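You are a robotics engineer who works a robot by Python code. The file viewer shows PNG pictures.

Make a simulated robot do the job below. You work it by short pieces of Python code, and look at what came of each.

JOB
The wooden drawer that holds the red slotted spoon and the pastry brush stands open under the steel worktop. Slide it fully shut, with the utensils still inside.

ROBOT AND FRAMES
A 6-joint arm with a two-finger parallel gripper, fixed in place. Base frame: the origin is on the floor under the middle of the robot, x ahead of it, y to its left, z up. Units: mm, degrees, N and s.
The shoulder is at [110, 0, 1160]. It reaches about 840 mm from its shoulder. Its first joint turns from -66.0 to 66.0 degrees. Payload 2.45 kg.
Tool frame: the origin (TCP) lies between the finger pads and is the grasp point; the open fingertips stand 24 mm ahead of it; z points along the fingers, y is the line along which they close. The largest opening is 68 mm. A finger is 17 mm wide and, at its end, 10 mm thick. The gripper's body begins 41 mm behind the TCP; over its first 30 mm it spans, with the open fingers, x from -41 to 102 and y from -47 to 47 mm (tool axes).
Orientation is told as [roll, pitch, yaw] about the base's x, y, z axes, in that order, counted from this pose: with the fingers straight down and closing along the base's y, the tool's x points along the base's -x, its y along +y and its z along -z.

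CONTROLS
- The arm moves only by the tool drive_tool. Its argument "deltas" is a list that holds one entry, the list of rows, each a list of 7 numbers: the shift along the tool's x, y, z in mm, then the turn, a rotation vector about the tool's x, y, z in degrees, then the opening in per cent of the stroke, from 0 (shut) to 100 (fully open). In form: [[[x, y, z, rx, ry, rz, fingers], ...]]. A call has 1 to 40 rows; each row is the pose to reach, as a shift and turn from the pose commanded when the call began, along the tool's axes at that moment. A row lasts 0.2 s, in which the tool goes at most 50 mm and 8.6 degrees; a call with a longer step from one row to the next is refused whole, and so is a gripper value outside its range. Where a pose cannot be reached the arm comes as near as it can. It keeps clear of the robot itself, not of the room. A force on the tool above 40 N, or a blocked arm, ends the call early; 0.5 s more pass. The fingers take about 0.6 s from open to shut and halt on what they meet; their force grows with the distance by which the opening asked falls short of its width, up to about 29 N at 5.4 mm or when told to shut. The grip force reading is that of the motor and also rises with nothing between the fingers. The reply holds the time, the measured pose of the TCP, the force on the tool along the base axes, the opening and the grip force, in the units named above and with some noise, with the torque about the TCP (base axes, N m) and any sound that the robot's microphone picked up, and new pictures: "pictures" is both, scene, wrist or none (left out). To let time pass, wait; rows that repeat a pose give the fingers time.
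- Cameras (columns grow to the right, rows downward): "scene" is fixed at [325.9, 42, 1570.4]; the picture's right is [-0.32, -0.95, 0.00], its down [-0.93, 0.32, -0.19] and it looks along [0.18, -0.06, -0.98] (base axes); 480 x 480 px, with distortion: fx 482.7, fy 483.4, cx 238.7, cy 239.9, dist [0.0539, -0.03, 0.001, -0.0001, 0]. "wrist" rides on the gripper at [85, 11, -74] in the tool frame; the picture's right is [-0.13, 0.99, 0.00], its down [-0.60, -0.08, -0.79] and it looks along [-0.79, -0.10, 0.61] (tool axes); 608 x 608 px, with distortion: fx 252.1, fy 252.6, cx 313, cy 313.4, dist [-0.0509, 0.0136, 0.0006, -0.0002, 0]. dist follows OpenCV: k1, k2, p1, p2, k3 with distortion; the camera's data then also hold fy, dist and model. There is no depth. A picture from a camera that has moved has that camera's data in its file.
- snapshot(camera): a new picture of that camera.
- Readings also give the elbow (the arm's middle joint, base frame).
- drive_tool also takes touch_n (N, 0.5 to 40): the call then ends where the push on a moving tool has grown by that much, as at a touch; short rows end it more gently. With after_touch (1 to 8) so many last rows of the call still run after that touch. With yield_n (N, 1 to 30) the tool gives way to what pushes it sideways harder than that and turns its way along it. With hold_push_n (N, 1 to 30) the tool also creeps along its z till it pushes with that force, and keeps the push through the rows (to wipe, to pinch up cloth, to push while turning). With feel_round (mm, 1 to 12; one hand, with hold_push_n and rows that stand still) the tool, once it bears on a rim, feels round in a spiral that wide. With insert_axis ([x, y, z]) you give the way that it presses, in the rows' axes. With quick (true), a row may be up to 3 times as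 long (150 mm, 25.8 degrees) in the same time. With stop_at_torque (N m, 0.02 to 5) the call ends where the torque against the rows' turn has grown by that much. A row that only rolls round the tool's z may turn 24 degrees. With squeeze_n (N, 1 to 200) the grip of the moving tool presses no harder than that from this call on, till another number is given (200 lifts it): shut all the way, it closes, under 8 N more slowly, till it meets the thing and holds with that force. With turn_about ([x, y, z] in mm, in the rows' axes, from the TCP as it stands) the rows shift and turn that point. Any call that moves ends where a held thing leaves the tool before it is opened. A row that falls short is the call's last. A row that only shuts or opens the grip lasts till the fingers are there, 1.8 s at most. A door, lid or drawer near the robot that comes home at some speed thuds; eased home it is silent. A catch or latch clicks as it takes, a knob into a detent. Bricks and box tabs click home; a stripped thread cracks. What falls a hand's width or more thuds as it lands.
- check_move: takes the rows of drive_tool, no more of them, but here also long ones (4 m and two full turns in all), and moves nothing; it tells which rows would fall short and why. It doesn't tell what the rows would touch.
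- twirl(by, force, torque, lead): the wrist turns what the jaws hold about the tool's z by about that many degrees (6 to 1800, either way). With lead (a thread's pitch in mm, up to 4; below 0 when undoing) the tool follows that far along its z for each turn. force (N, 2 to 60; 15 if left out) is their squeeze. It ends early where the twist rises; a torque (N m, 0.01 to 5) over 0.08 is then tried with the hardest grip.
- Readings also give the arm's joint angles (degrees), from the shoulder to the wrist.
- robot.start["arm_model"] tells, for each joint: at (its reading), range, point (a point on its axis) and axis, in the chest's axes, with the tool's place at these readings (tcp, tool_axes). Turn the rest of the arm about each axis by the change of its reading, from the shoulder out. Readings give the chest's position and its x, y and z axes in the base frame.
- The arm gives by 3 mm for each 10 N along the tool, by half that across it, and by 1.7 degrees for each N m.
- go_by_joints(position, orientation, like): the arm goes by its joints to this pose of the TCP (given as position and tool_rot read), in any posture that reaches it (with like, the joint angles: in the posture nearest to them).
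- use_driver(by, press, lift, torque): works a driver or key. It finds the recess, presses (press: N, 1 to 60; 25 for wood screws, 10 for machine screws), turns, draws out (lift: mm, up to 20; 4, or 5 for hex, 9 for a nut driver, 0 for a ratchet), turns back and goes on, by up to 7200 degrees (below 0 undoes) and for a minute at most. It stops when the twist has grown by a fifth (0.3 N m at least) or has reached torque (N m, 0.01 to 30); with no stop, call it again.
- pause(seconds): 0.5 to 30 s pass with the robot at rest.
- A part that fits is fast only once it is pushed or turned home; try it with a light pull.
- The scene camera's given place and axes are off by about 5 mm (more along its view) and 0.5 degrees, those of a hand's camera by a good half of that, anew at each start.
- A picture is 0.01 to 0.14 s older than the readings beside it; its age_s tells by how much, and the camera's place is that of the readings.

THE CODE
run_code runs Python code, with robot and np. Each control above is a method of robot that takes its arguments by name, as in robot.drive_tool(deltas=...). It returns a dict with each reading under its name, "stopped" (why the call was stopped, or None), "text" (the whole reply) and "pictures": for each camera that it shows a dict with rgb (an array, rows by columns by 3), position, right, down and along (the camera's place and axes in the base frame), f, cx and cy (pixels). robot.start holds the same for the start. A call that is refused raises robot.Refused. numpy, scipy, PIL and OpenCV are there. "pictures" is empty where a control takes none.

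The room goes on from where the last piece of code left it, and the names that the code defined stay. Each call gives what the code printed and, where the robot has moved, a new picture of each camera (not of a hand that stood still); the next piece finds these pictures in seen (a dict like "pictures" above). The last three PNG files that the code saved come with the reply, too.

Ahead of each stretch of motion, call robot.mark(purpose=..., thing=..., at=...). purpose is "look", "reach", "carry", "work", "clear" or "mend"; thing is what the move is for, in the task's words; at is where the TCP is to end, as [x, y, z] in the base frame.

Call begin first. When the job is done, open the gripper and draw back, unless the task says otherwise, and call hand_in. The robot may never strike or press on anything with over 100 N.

Request:
begin()

```text
The code runs in /workdir/runs/start0.
t: 0.0
position: [361.1, 322.7, 872.6]
tool_rot: [0.1, 0.0, 0.0]
force: [0.4, -0.7, -0.1]
ft_torque: [0.02, -0.03, -0.01]
grip_width: 67.9
gripper_force: 0.0
joint angles: [-52.2, 46.8, 0.0, 110.5, 0.0, 22.6, 52.1]
elbow: [264.8, 199.2, 1355.8]
chest position: [111.3, 0.1, 1160.3]
chest axes: [[1.0, 0.0, 0.0], [0.0, 1.0, 0.0], [0.0, 0.0, 1.0]]
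at 0 s; pictures: scene, wrist
```

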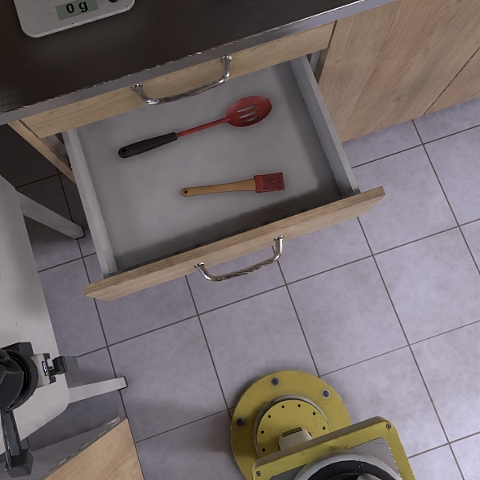

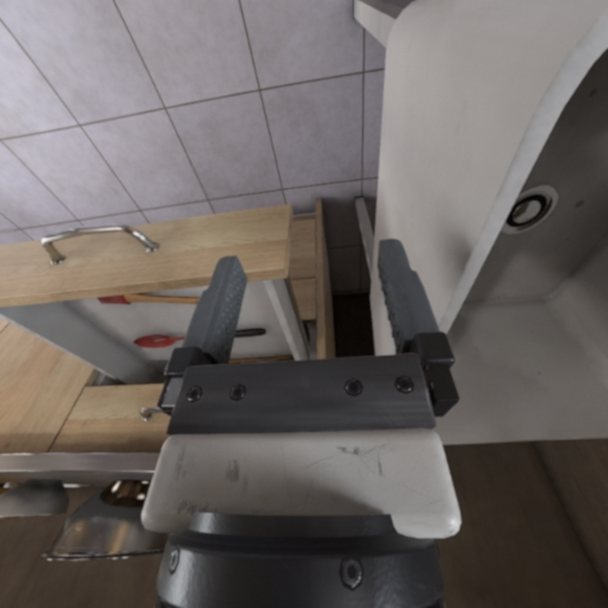

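```python
import cv2, json
from PIL import Image
S=robot.start
print({k:v for k,v in S.items() if k not in ('pictures',)})
for c,p in S['pictures'].items():
    print(c,{k:v for k,v in p.items() if k!='rgb'})
    im=Image.fromarray(np.array(p['rgb']).astype(np.uint8))
    im.resize((im.width*3 if c=='scene' else im.width*2,)*2,Image.LANCZOS).save(f'{c}0.png')
```

```text
{'stopped': None, 'text': 't: 0.0\nposition: [361.1, 322.7, 872.6]\ntool_rot: [0.1, 0.0, 0.0]\nforce: [0.4, -0.7, -0.1]\nft_torque: [0.02, -0.03, -0.01]\ngrip_width: 67.9\ngripper_force: 0.0\njoint angles: [-52.2, 46.8, 0.0, 110.5, 0.0, 22.6, 52.1]\nelbow: [264.8, 199.2, 1355.8]\nchest position: [111.3, 0.1, 1160.3]\nchest axes: [[1.0, 0.0, 0.0], [0.0, 1.0, 0.0], [0.0, 0.0, 1.0]]', 't': 0.0, 'position': [361.1, 322.7, 872.6], 'tool_rot': [0.1, 0.0, 0.0], 'force': [0.4, -0.7, -0.1], 'ft_torque': [0.02, -0.03, -0.01], 'grip_width': 67.9, 'gripper_force': 0.0, 'joint angles': [-52.2, 46.8, 0.0, 110.5, 0.0, 22.6, 52.1], 'elbow': [264.8, 199.2, 1355.8], 'chest position': [111.3, 0.1, 1160.3], 'chest axes': [[1.0, 0.0, 0.0], [0.0, 1.0, 0.0], [0.0, 0.0, 1.0]], 'arm_model': {'at': [-52.18, 46.82, 0.0, 110.53, 0.04, 22.64, 52.14], 'range': [[-64.0, 64.0], [-18.0, 155.0], [0.0, 0.0], [2.0, 147.0], [-164.0, 164.0], [-115.0, 115.0], [-172.0, 172.0]], 'point': [[0.0, 0.0, -118.0], [0.0, 0.0, 0.0], [42.5, 54.7, 65.0], [153.7, 198.0, 195.9], [195.8, 252.3, 105.6], [251.0, 323.3, -109.8], [251.0, 323.3, -175.8]], 'axis': [[0.0, 0.0, -1.0], [-0.7899, 0.6132, 0.0], [0.0, 0.0, 0.0], [-0.7899, 0.6132, 0.0], [0.2362, 0.3042, -0.9229], [-0.7896, 0.6137, 0.0003], [0.0, 0.0004, -1.0]], 'slides': [False, False, False, False, False, False, False], 'tcp': [250.9, 323.4, -286.8], 'tool_axes': [[-1.0, -0.0001, 0.0], [-0.0001, 1.0,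 0.0004], [0.0, 0.0004, -1.0]]}}
scene {'position': array([ 325.9,   42. , 1570.4]), 'right': array([-0.3228, -0.9465,  0.    ]), 'down': array([-0.9291,  0.3169, -0.1904]), 'along': array([ 0.1803, -0.0615, -0.9817]), 'f': 482.7, 'cx': 238.7, 'cy': 239.9, 'fy': 483.4, 'dist': array([ 0.0539, -0.03  ,  0.001 , -0.0001,  0.    ]), 'model': 'radial', 'age_s': 0.028}
wrist {'position': array([276.8, 334.2, 947. ]), 'right': array([ 1.280e-01,  9.917e-01, -2.000e-04]), 'down': array([ 0.6037, -0.0777,  0.7935]), 'along': array([ 0.7868, -0.1018, -0.6087]), 'f': 252.1, 'cx': 313.0, 'cy': 313.4, 'fy': 252.6, 'dist': array([-0.0509,  0.0136,  0.0006, -0.0002,  0.    ]), 'model': 'radial', 'age_s': 0.032}
at 0 s; pictures: scene0.png, wrist0.png
```

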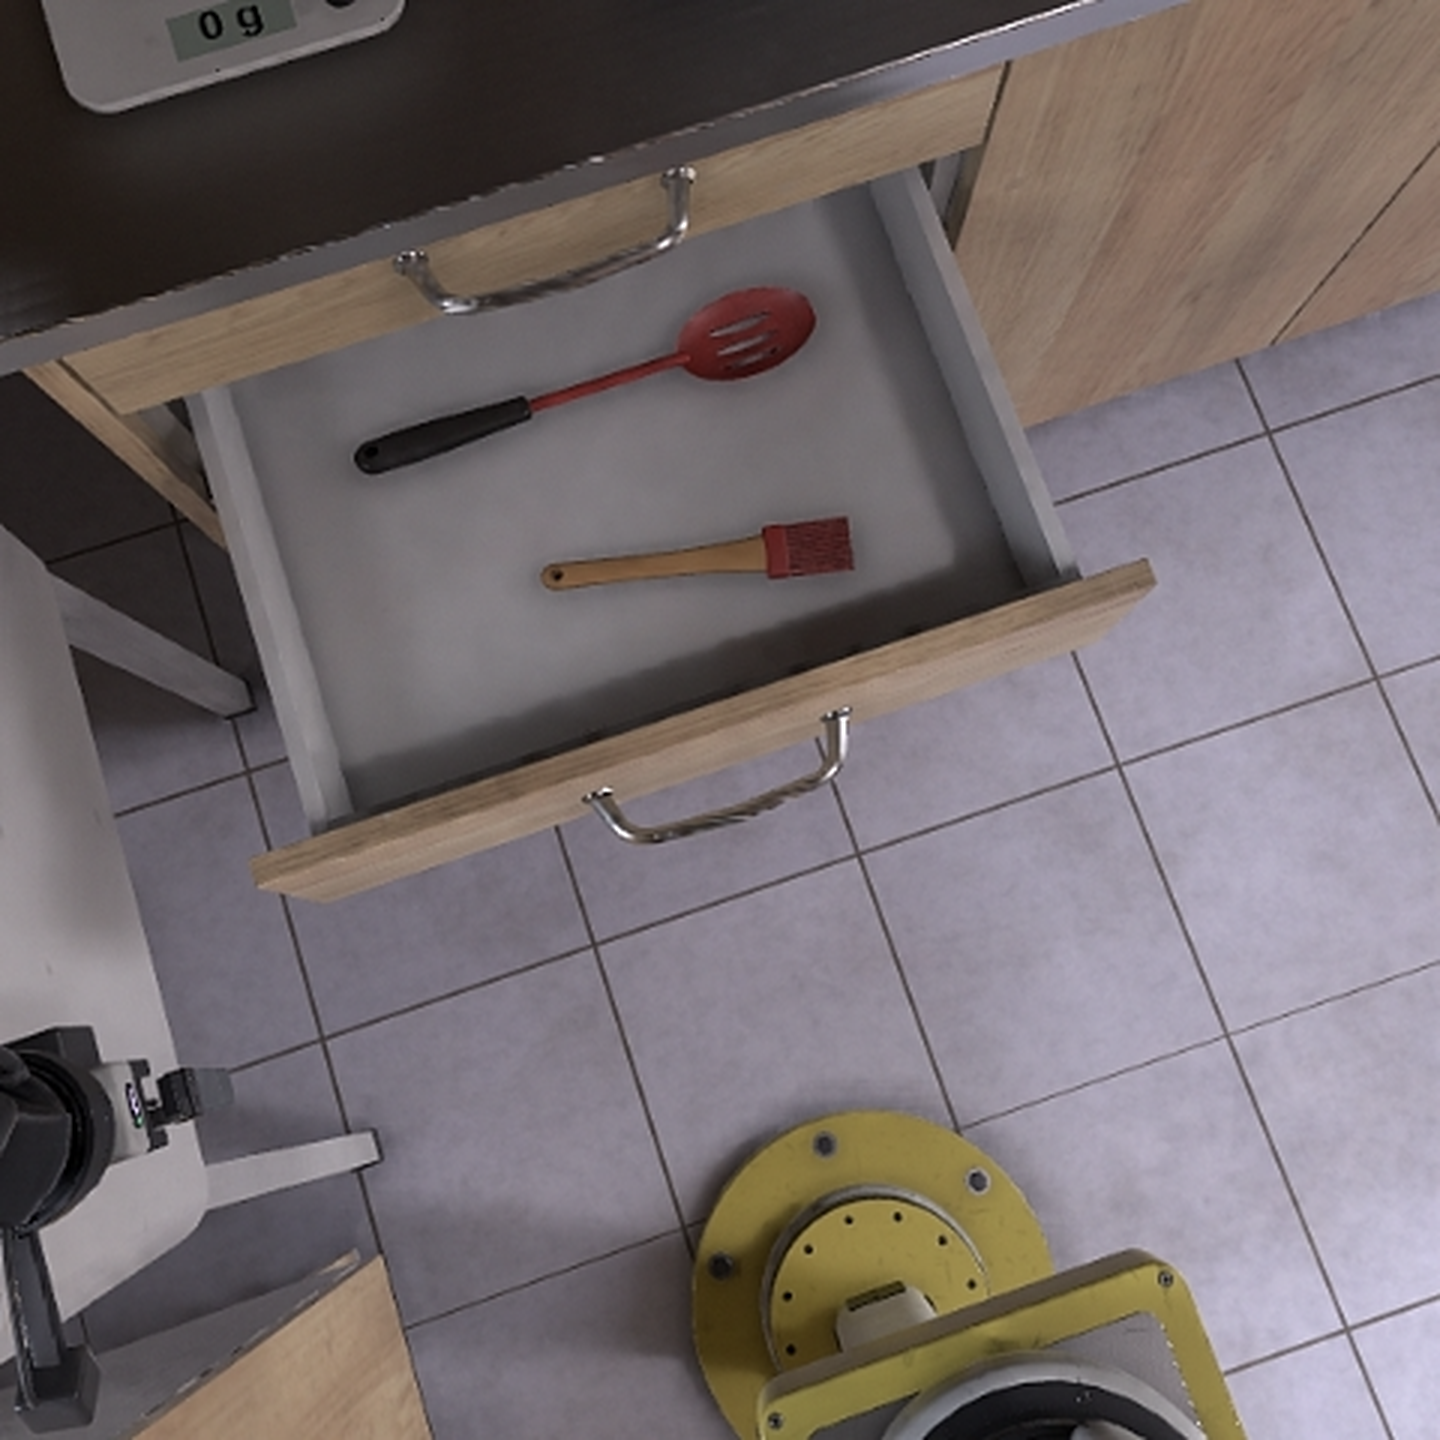

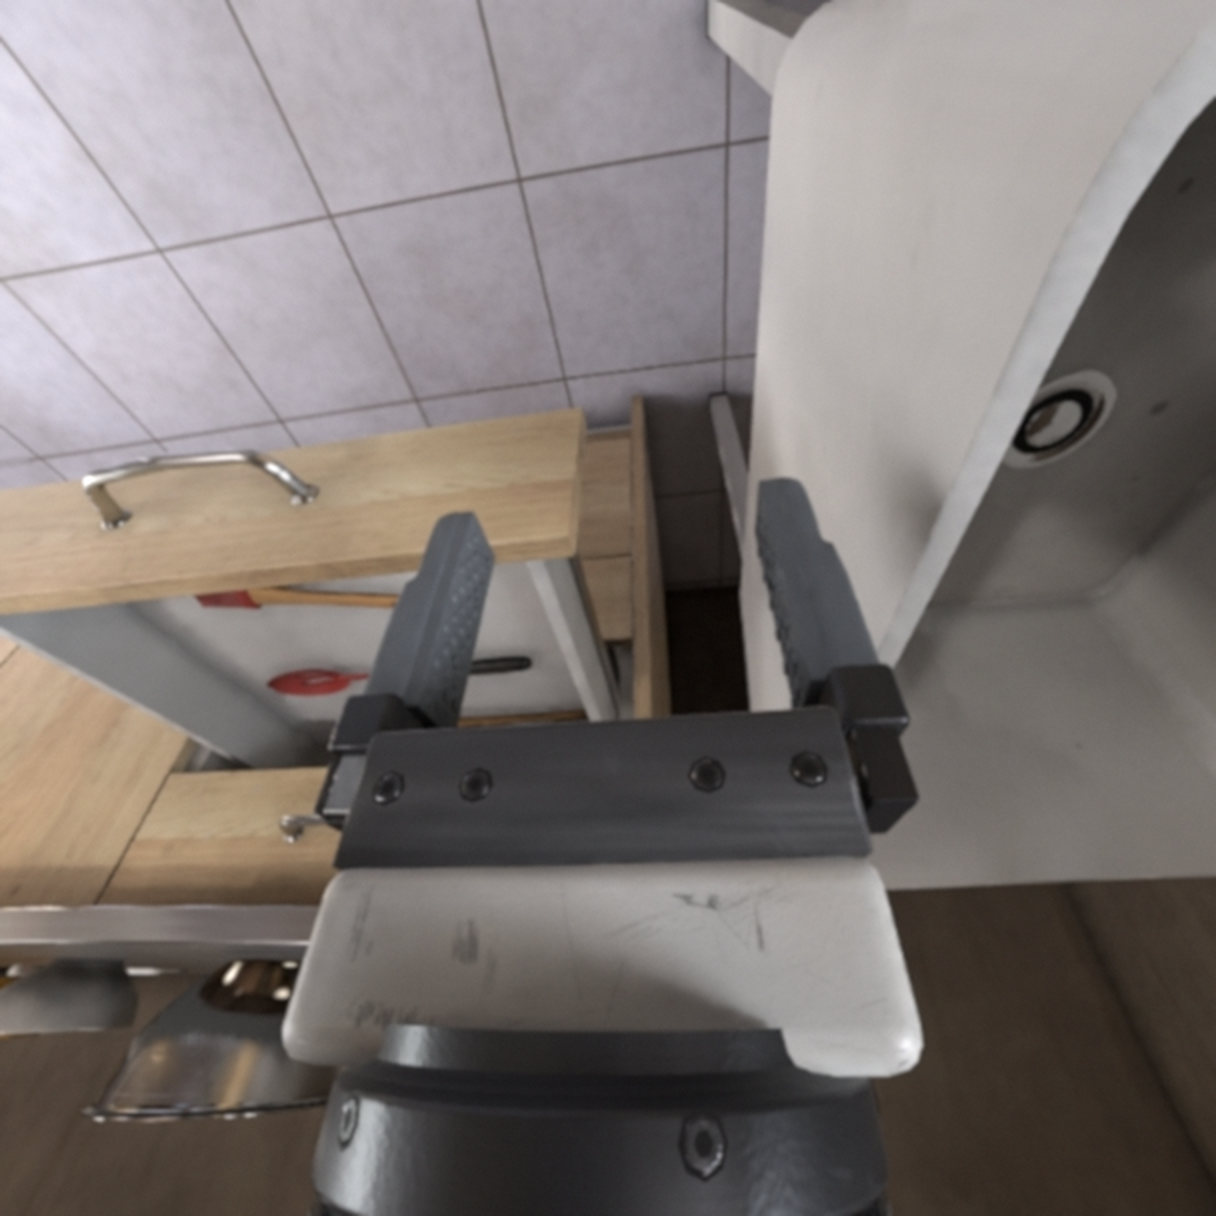

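```python
def ray(p,u,v):
    K=np.array([[p['f'],0,p['cx']],[0,p['fy'],p['cy']],[0,0,1.]])
    n=cv2.undistortPointsIter(np.array([[[u,v]]],float),K,np.array(p['dist']),None,None,(3,100,1e-9))[0,0]
    d=n[0]*np.array(p['right'])+n[1]*np.array(p['down'])+np.array(p['along'])
    return np.array(p['position'],float),d/np.linalg.norm(d)
def proj(p,X):
    X=np.atleast_2d(X).astype(float)-p['position']
    c=np.stack([X@p['right'],X@p['down'],X@p['along']],1)
    K=np.array([[p['f'],0,p['cx']],[0,p['fy'],p['cy']],[0,0,1.]])
    return cv2.projectPoints(c,np.zeros(3),np.zeros(3),K,np.array(p['dist']))[0][:,0]
def tri(*rs):
    A=np.zeros((3,3));b=np.zeros(3)
    for o,d in rs:
        M=np.eye(3)-np.outer(d,d);A+=M;b+=M@o
    X=np.linalg.solve(A,b)
    return X,[np.linalg.norm(np.cross(X-o,d)) for o,d in rs]
def hit(r,ax,val):
    o,d=r;return o+d*(val-o[ax])/d[ax]
sc0=S['pictures']['scene'];wr0=S['pictures']['wrist']
def e(uv,k): return ((uv[0]+.5)/k-.5,(uv[1]+.5)/k-.5)
P={'footL':((598,797),(304,494)),'footR':((836,714),(116,520)),'TLfront':((257,885),(573,535)),'TLback':((250,860),(577,557)),
'BLfront':((325,903),(582,408)),'upfootR':((679,176),(291,829)),'upBR':((982,143),(172,773)),'spoonend':((355,458),(531,663)),'spoontip':((816,318),(268,685)),
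'bendL':((642,837),(252,457)),'bendR':((833,768),(90,482)),'tile':((322,1040),(727,145)),'tile2':((594,944),(520,180)),'tile3':((858,854),(331,216))}
for k,(a,b) in P.items():
    X,err=tri(ray(sc0,*e(a,3)),ray(wr0,*e(b,2)));print(k,X.round(1),np.round(err,1))
def crop(p,box,k,name):
    im=Image.fromarray(np.array(p['rgb']).astype(np.uint8)).crop(box)
    im.resize((im.width*k,im.height*k),Image.BICUBIC).save(name)
crop(sc0,(180,210,300,300),10,'a.png');crop(wr0,(30,200,170,290),8,'b.png')
```

```text
footL [471.7  72.2 651.1] [0.7 0.7]
footR [472.6 -90.1 652.4] [1.4 1.4]
TLfront [477.5 274.9 717.7] [0.9 0.9]
TLback [492.4 274.2 721.2] [1.2 1.2]
BLfront [475.8 273.2 573.8] [0.2 0.2]
upfootR [777.7 -91.3 798.3] [2.9 2.9]
upBR [ 781.5 -292.1  725.7] [0.1 0.1]
spoonend [755.8 159.  618.8] [0.6 0.6]
spoontip [ 744.9 -174.4  631.6] [1. 1.]
bendL [438.6  53.7 649.2] [0.6 0.6]
bendR [439.6 -76.5 652. ] [1.9 1.9]
tile [430.1 464.8 -64.2] [1. 1.]
tile2 [429.5 150.  -49.7] [0.5 0.5]
tile3 [ 428.  -158.4  -38.2] [0.4 0.4]
at 0 s; pictures: a.png, b.png
```

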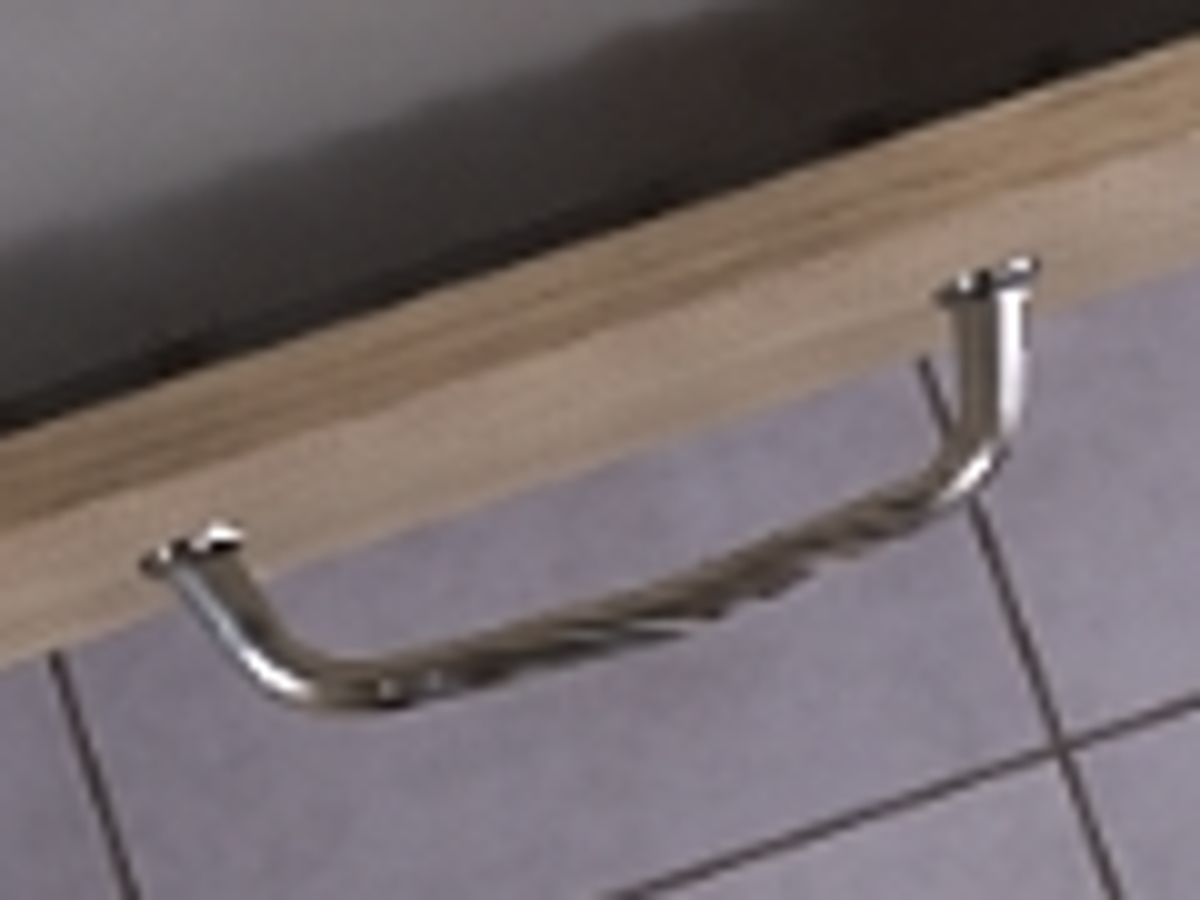

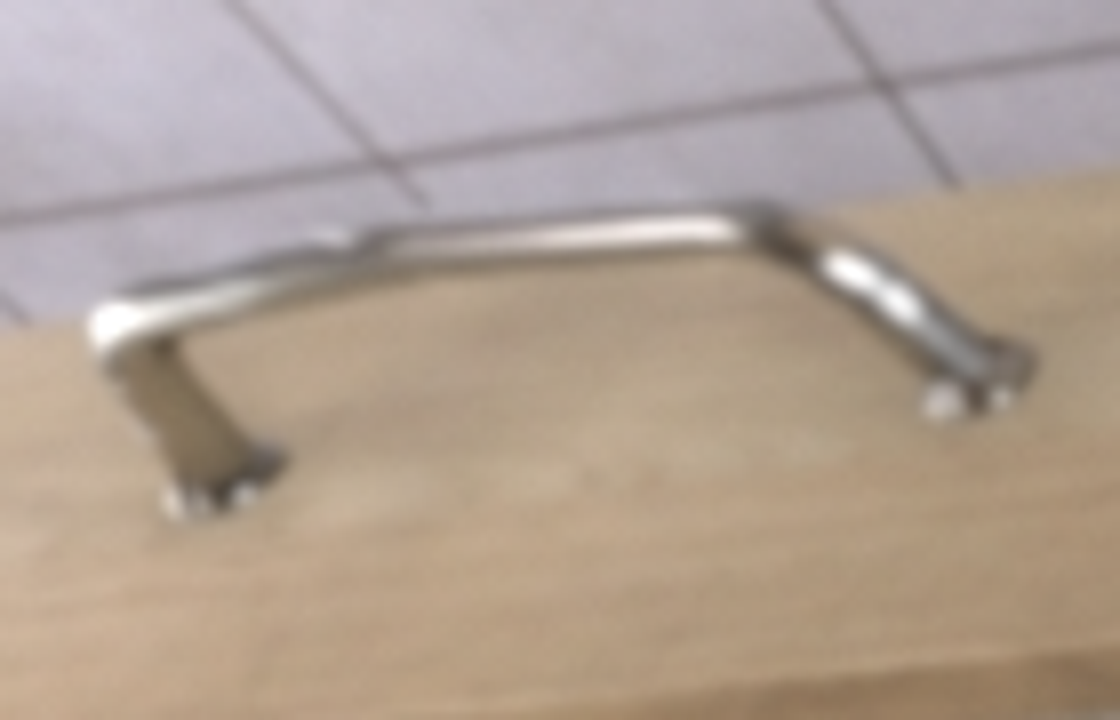

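```python
from scipy.spatial.transform import Rotation as Rot
R0=np.diag([-1.,1,-1])
def Rof(rpy): return Rot.from_euler('xyz',rpy,degrees=True).as_matrix()@R0
def rows_from(p0,Rs,poses):
    return [[*(Rs.T@(np.array(p)-p0)).tolist(),*Rot.from_matrix(Rs.T@R).as_rotvec(degrees=True).tolist(),float(g)] for p,R,g in poses]
p0=np.array(S['position']);Rs=Rof([0,0,0])
pre=np.array([425.,-9,695]);tilt=-65
ctrl=np.array([368.,20,715])
N=15;poses=[]
for i in range(1,N+1):
    t=i/N;s=t*t*(3-2*t)
    # arc-length parametrised curve
    u=np.linspace(0,1,400)[:,None];C=(1-u)**2*p0+2*u*(1-u)*ctrl+u**2*pre
    L=np.r_[0,np.cumsum(np.linalg.norm(np.diff(C,axis=0),axis=1))]
    p=np.array([np.interp(s*L[-1],L,C[:,k]) for k in range(3)])
    poses.append((p,Rof([0,tilt*s,0]),max(0,100*(1-max(0,i-2)/6))))
reach_rows=rows_from(p0,Rs,poses)
full=rows_from(p0,Rs,poses+[([x,-9,695],Rof([0,tilt,0]),0) for x in range(450,781,30)])
print(robot.check_move(deltas=[full])['text'])
# direction of the front, worktop edge
for nm,uv,z in [('TL',(257,885),722),('TR',(1157,582),722),('upBL',(120,414),727),('upBR',(982,143),727),('wt1',(0,340),910),('wt2',(1090,2),910)]:
    print(nm,hit(ray(sc0,*e(uv,3)),2,z).round(1))
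```

```text
would fall short: row 6, 7, 8, 9, 10, 11, 12, 13, 14, 15, 16, 17, 18, 19, 20, 21, 22, 23, 24, 25, 26, 27 (row 6: joint 6 at its end (1 is at the shoulder); short by 31.0 mm and 5.0 degrees; another posture of the arm reaches the last pose)
TL [476.2 273.  722. ]
TR [ 476.7 -290.7  722. ]
upBL [779.9 273.6 727. ]
upBR [ 780.9 -291.6  727. ]
wt1 [736.1 267.9 910. ]
wt2 [ 737.1 -298.   910. ]
at 0 s; pictures: scene, wrist
```

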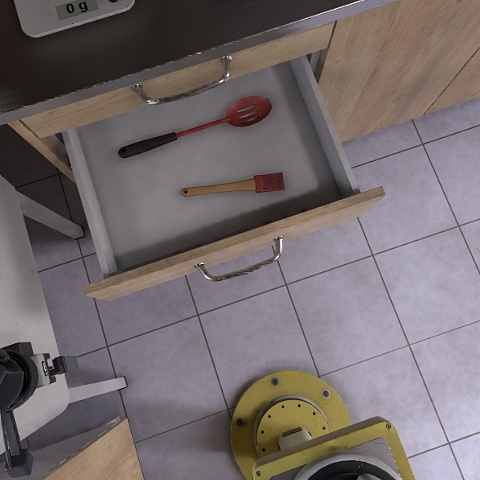

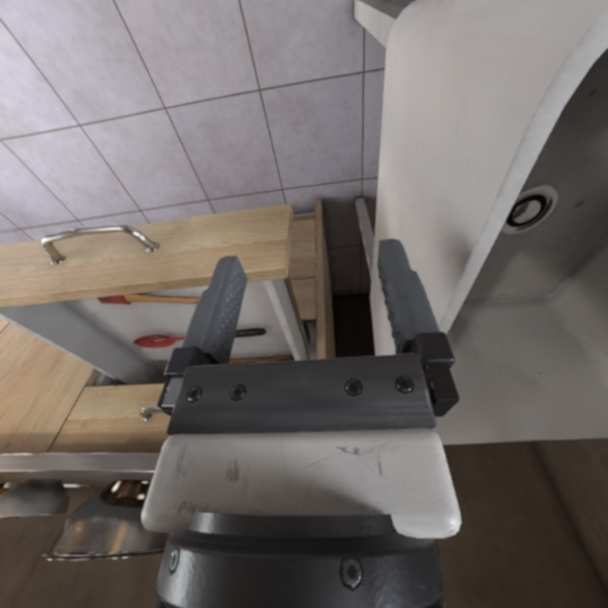

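```python
from scipy.optimize import least_squares
AM=S['arm_model'];chest=np.array([110.,0,1160])
def fk(q,pts=False):
    R=np.eye(3);t=np.zeros(3);P=[]
    for i in range(7):
        a=np.array(AM['axis'][i]);c=np.array(AM['point'][i]);P.append(R@c+t+chest)
        if np.linalg.norm(a)<.5: continue
        Ri=Rot.from_rotvec(a/np.linalg.norm(a)*np.radians(q[i]-AM['at'][i])).as_matrix()
        t=R@(c-Ri@c)+t;R=R@Ri
    out=(R@np.array(AM['tcp'])+t+chest,R@np.array(AM['tool_axes']).T)
    return out+(P,) if pts else out
def ik(p,R,q0):
    def f(x):
        q=np.insert(x,2,0);a,b=fk(q)
        return np.r_[a-p,5*Rot.from_matrix(R.T@b).as_rotvec(degrees=True)]
    r=least_squares(f,np.delete(q0,2));return np.insert(r.x,2,0),r.cost
q0=np.array(AM['at'])
q1,c=ik(pre,Rof([0,tilt,0]),np.array([0,100,0,100,0,-90,0.]));print(q1.round(1),c)
q2,c=ik(np.array([760,-9,695]),Rof([0,tilt,0]),q1);print(q2.round(1),c)
for s in np.linspace(0,1,11):
    p,R,P=fk(q0+(q1-q0)*s,True);print(round(s,1),p.round(),Rot.from_matrix(R@R0.T).as_euler('xyz',degrees=True).round(),'tip',(p+24*R[:,2]).round(),'cam',(p+R@[85,11,-74]).round(),'elb',P[3].round())
```

```text
[  3.3  99.6   0.  111.4  -3.  -96.   -1.7] 3.1760199361351688e-22
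[  1.1 103.5   0.   48.2  -1.6 -36.6   0.8] 2.6434914273131772e-23
0.0 [361. 323. 873.] [ 0. -0.  0.] tip [361. 323. 849.] cam [276. 334. 947.] elb [ 264.  198. 1356.]
0.1 [396. 303. 837.] [ 5. -5. -0.] tip [398. 305. 813.] cam [306. 308. 905.] elb [ 294.  195. 1332.]
0.2 [427. 277. 804.] [  9. -10.  -0.] tip [431. 280. 781.] cam [331. 277. 863.] elb [ 323.  186. 1307.]
0.3 [452. 245. 775.] [ 12. -16.  -1.] tip [459. 250. 753.] cam [350. 243. 824.] elb [ 350.  171. 1280.]
0.4 [471. 210. 751.] [ 14. -22.  -2.] tip [480. 215. 729.] cam [364. 207. 788.] elb [ 374.  152. 1252.]
0.5 [482. 172. 730.] [ 15. -29.  -3.] tip [494. 178. 710.] cam [371. 170. 754.] elb [ 394.  129. 1224.]
0.6 [486. 133. 714.] [ 16. -36.  -4.] tip [500. 138. 695.] cam [373. 132. 724.] elb [ 409.  102. 1195.]
0.7 [482.  94. 703.] [ 15. -43.  -5.] tip [498.  99. 686.] cam [368.  96. 698.] elb [ 420.   73. 1166.]
0.8 [470.  56. 696.] [ 13. -51.  -5.] tip [488.  60. 681.] cam [358.  61. 677.] elb [ 424.   43. 1136.]
0.9 [451.  22. 693.] [  8. -58.  -4.] tip [471.  24. 680.] cam [343.  30. 660.] elb [ 423.   12. 1107.]
1.0 [425.  -9. 695.] [  0. -65.  -0.] tip [447.  -9. 685.] cam [322.   2. 649.] elb [ 417.  -18. 1079.]
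at 0 s; pictures: none, as the robot has not moved
```

```python
N=15;poses=[];q=q0.copy()
for i in range(1,N+1):
    t=i/N;s=t*t*(3-2*t)
    p=np.array([np.interp(s*L[-1],L,C[:,k]) for k in range(3)])
    az=np.arctan2(p[1]+9*s**3,p[0]-110)
    R=Rot.from_rotvec(np.radians(tilt*s)*np.array([-np.sin(az),np.cos(az),0])).as_matrix()@R0
    poses.append((p,R,max(0,100*(1-max(0,i-2)/6))))
    q,c=ik(p,R,q);print(p.round(),(p+24*R[:,2]).round(),q.round())
reach_rows=rows_from(p0,Rs,poses)
full=rows_from(p0,Rs,poses+[([x,-9,695],Rof([0,tilt,0]),0) for x in range(450,781,30)])
print(robot.check_move(deltas=[full])['text'])
```

```text
[361. 318. 870.] [361. 319. 846.] [-52.  47.   0. 112.   0.  21.  52.]
[362. 306. 864.] [362. 307. 840.] [-51.  47.   0. 115.   0.  15.  51.]
[362. 287. 854.] [364. 289. 830.] [-49.  47.   0. 119.   0.   7.  49.]
[363. 262. 841.] [366. 266. 818.] [-46.  48.   0. 124.  -0.  -4.  46.]
[365. 233. 826.] [370. 238. 803.] [-43.  51.   0. 129.  -0. -16.  43.]
[367. 202. 809.] [374. 207. 787.] [-38.  55.   0. 133.  -0. -31.  38.]
[370. 168. 792.] [379. 174. 771.] [-33.  62.   0. 135.  -0. -46.  33.]
[373. 134. 774.] [386. 140. 754.] [-27.  70.   0. 134.  -0. -60.  27.]
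[378. 101. 756.] [393. 106. 738.] [-20.  78.   0. 132.  -1. -72.  21.]
[385.  69. 739.] [402.  74. 723.] [-14.  85.   0. 129.  -1. -82.  14.]
[392.  42. 724.] [411.  45. 710.] [ -7.  91.   0. 124.  -2. -89.   8.]
[402.  19. 711.] [422.  20. 699.] [ -2.  95.   0. 120.  -2. -93.   3.]
[412.   2. 702.] [433.   3. 691.] [  1.  98.   0. 115.  -3. -95.   0.]
[421.  -7. 697.] [443.  -6. 686.] [  3.  99.   0. 112.  -3. -96.  -1.]
[425.  -9. 695.] [447.  -9. 685.] [  3. 100.   0. 111.  -3. -96.  -2.]
every row is in reach
at 0 s; pictures: scene, wrist
```

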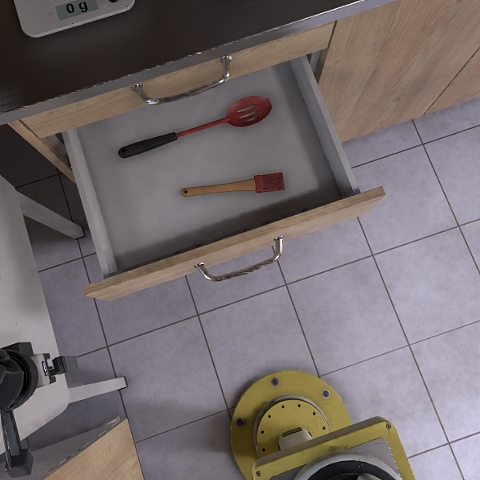

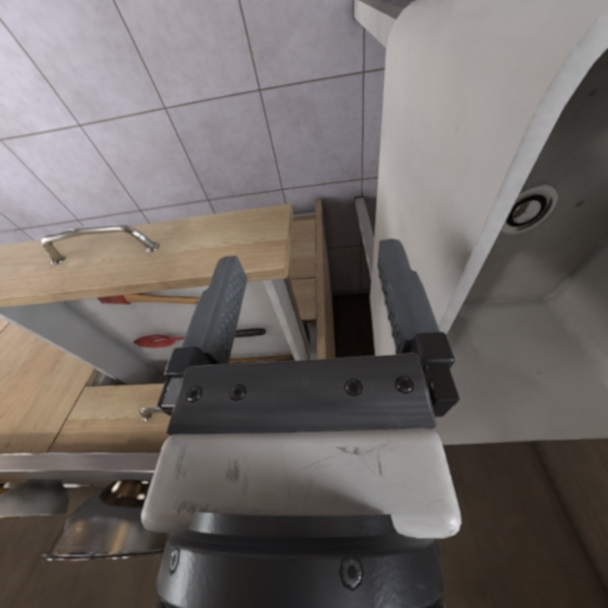

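```python
robot.mark(purpose="reach",thing="wooden drawer",at=pre.tolist())
r=robot.drive_tool(deltas=[reach_rows],pictures="both");print(r['text'])
sc1=r['pictures']['scene'];wr1=r['pictures']['wrist']
crop(sc1,(0,0,480,480),3,'a.png');crop(wr1,(0,0,608,608),2,'b.png')
```

```text
t: 3.5
position: [425.9, -8.3, 695.3]
tool_rot: [-0.3, -65.2, 0.3]
force: [-0.3, 0.1, -0.4]
ft_torque: [-0.04, -0.01, -0.03]
grip_width: 0.0
gripper_force: 22.7
joint angles: [3.1, 99.8, 0.0, 111.3, -2.8, -96.3, -1.7]
elbow: [417.2, -17.7, 1080.0]
joints allow a turn about the tool's z of: [170.0, -170.0]
chest position: [111.3, 0.1, 1160.3]
chest axes: [[1.0, 0.0, 0.0], [0.0, 1.0, 0.0], [0.0, 0.0, 1.0]]
at 4 s; pictures: scene, wrist, a.png, b.png
```

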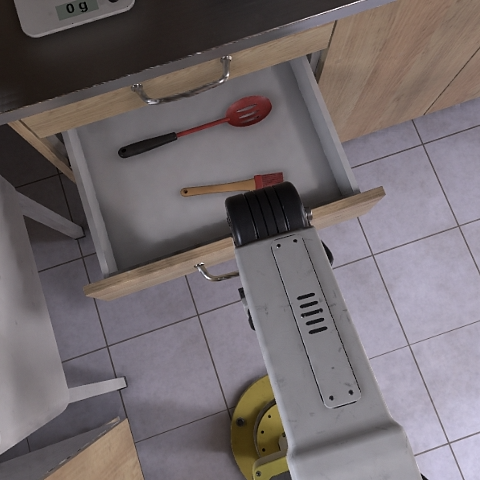

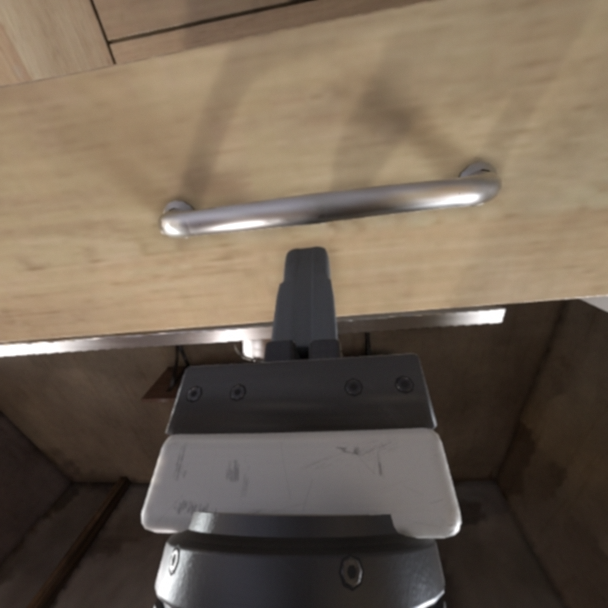

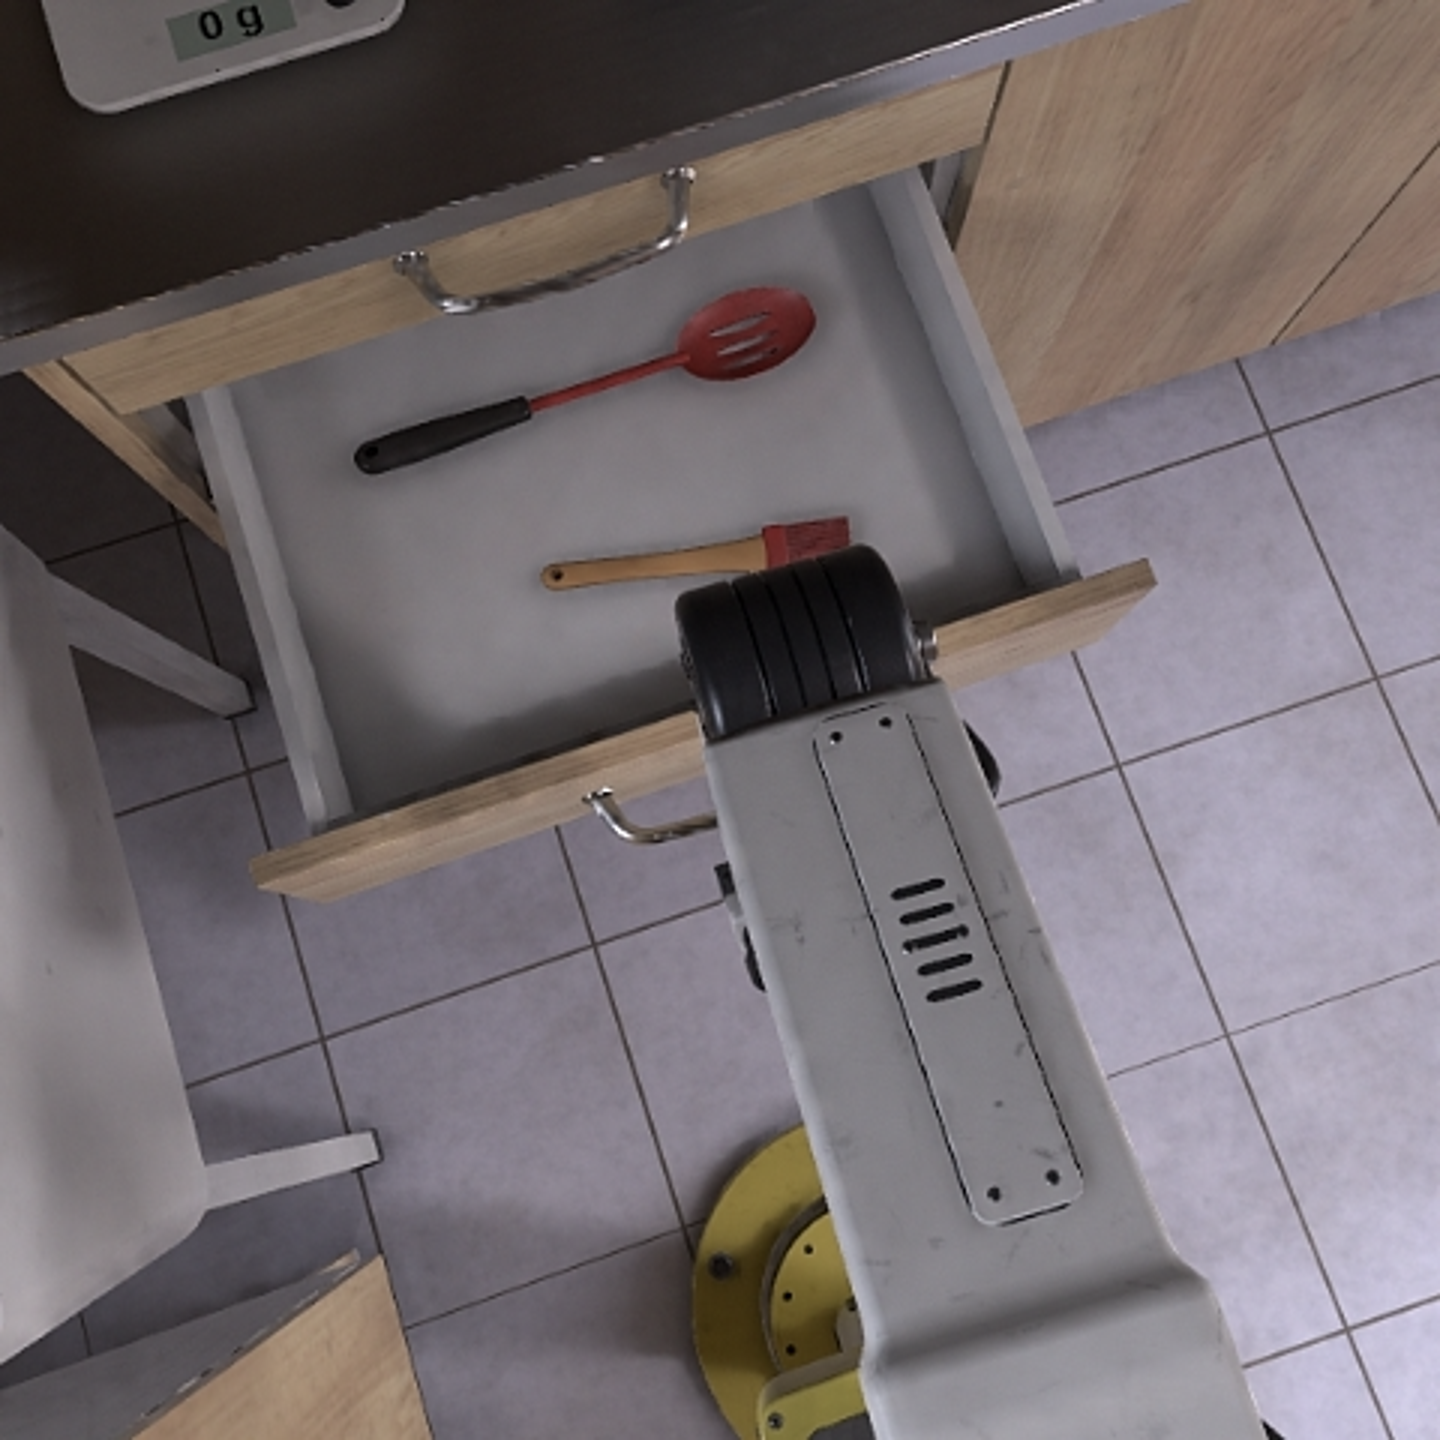

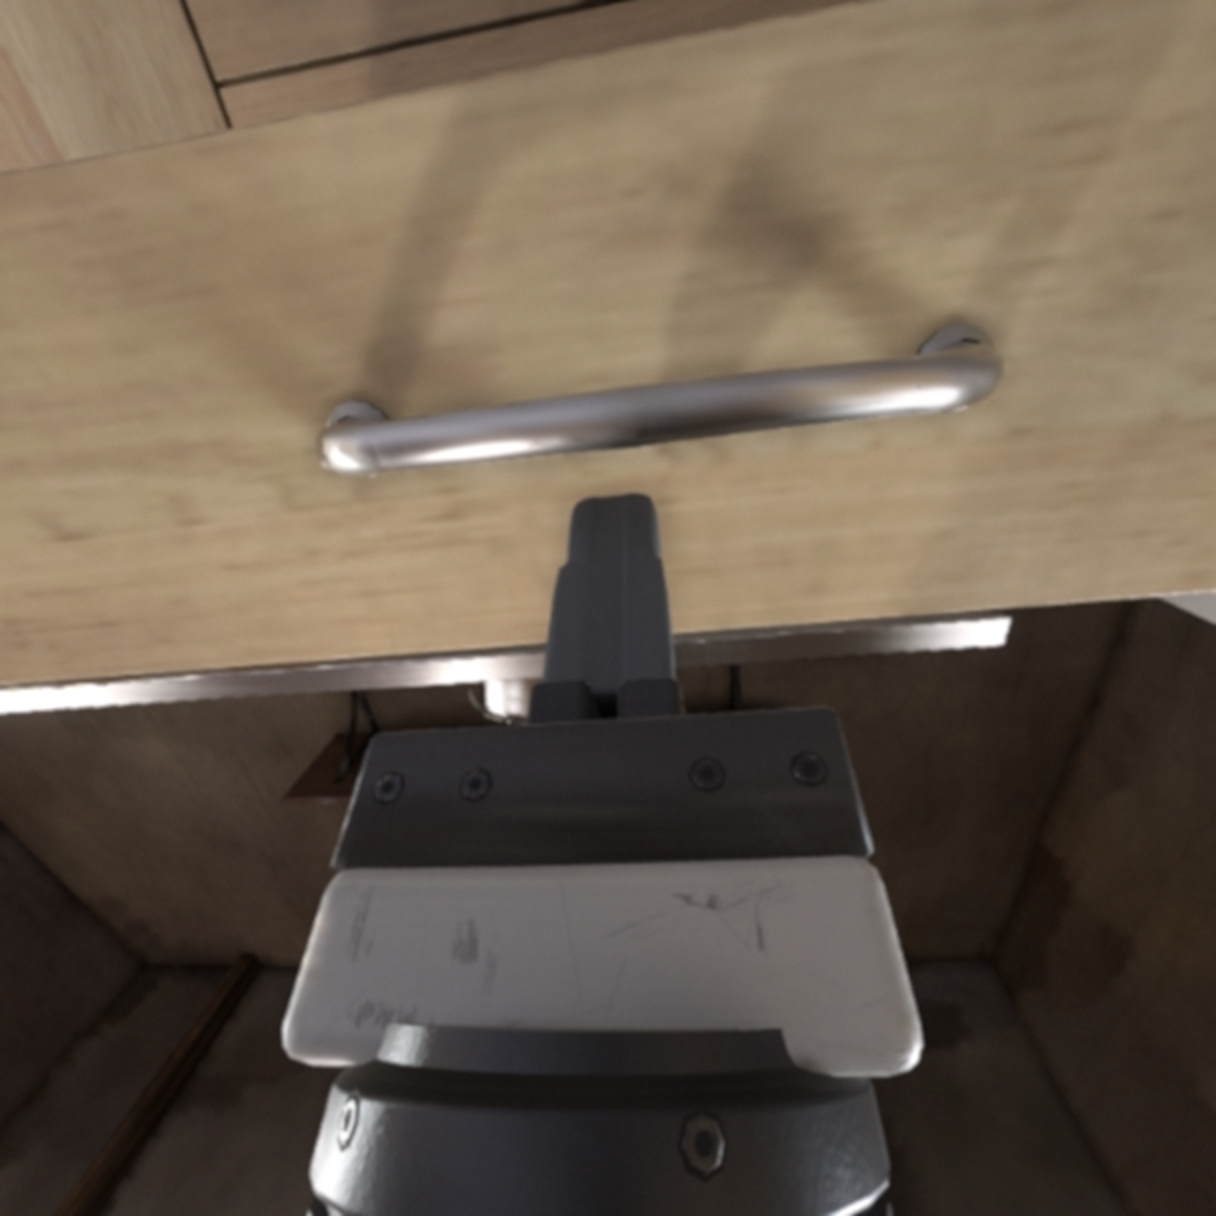

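```python
for k,uv in [('footL',(958,358)),('footR',(358,427))]:
    a,b=P[k] if isinstance(P,dict) else {'footL':((598,797),(304,494)),'footR':((836,714),(116,520))}[k]
    print(k,tri(ray(wr1,*e(uv,2)),ray(wr0,*e(b,2))),tri(ray(wr1,*e(uv,2)),ray(sc0,*e(a,3))))
for nm,uv in [('top',(520,649)),('top',(700,632)),('bot',(500,72))]:
    print(nm,hit(ray(wr1,*e(uv,2)),0,473).round(1))
print('lower gap corner',hit(ray(wr1,*e((218,85),2)),1,-291).round(1))
print('upBR from wr0',hit(ray(wr0,*e((172,773),2)),2,729).round(1))
```

```text
footL (array([467.39296959,  77.03514746, 655.10490853]), [np.float64(1.228612952446183), np.float64(1.2286129524462635)]) (array([470.19059252,  75.51607183, 654.41956357]), [np.float64(3.4806159986815106), np.float64(3.4806159986815484)])
footR (array([469.58631931, -84.97494693, 654.66739152]), [np.float64(1.3353062767915302), np.float64(1.335306276791525)]) (array([474.31200654, -88.19260499, 654.02924506]), [np.float64(1.4048381037777735), np.float64(1.4048381037777902)])
top [473.  -53.2 731.6]
top [473.    9.6 730.2]
bot [473.  -27.2 585.2]
lower gap corner [ 787.8 -291.   431.7]
upBR from wr0 [ 773.8 -282.7  729. ]
at 4 s; pictures: none, as the robot has not moved
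```

```python
Rp=Rof([0,tilt,0])
steps=np.array([6,8,7,7,9,13,17,20,22,22,22,22,22,22,20,18,15,12,9,7.])
xs=425+np.cumsum(steps);print(xs[-1])
robot.mark(purpose="work",thing="wooden drawer",at=[752,-9,695])
r=robot.drive_tool(deltas=[rows_from(pre,Rp,[([x,-9,695],Rp,0) for x in xs])],pictures="both");print(r['text'])
sc2=r['pictures']['scene'];wr2=r['pictures']['wrist']
crop(sc2,(0,0,480,480),3,'a.png');crop(wr2,(0,0,608,608),2,'b.png')
```

```text
725.0
t: 7.9
position: [725.1, -10.0, 695.3]
tool_rot: [-0.1, -65.3, 0.1]
force: [-0.9, -1.2, 0.2]
ft_torque: [0.03, -0.02, -0.08]
grip_width: 0.0
gripper_force: 23.3
joint angles: [1.1, 98.9, 0.0, 60.9, -1.4, -45.0, 0.5]
elbow: [424.0, -6.4, 1082.8]
joints allow a turn about the tool's z of: [170.0, -170.0]
chest position: [111.3, 0.1, 1160.3]
chest axes: [[1.0, 0.0, 0.0], [0.0, 1.0, 0.0], [0.0, 0.0, 1.0]]
at 8 s; pictures: scene, wrist, a.png, b.png
```

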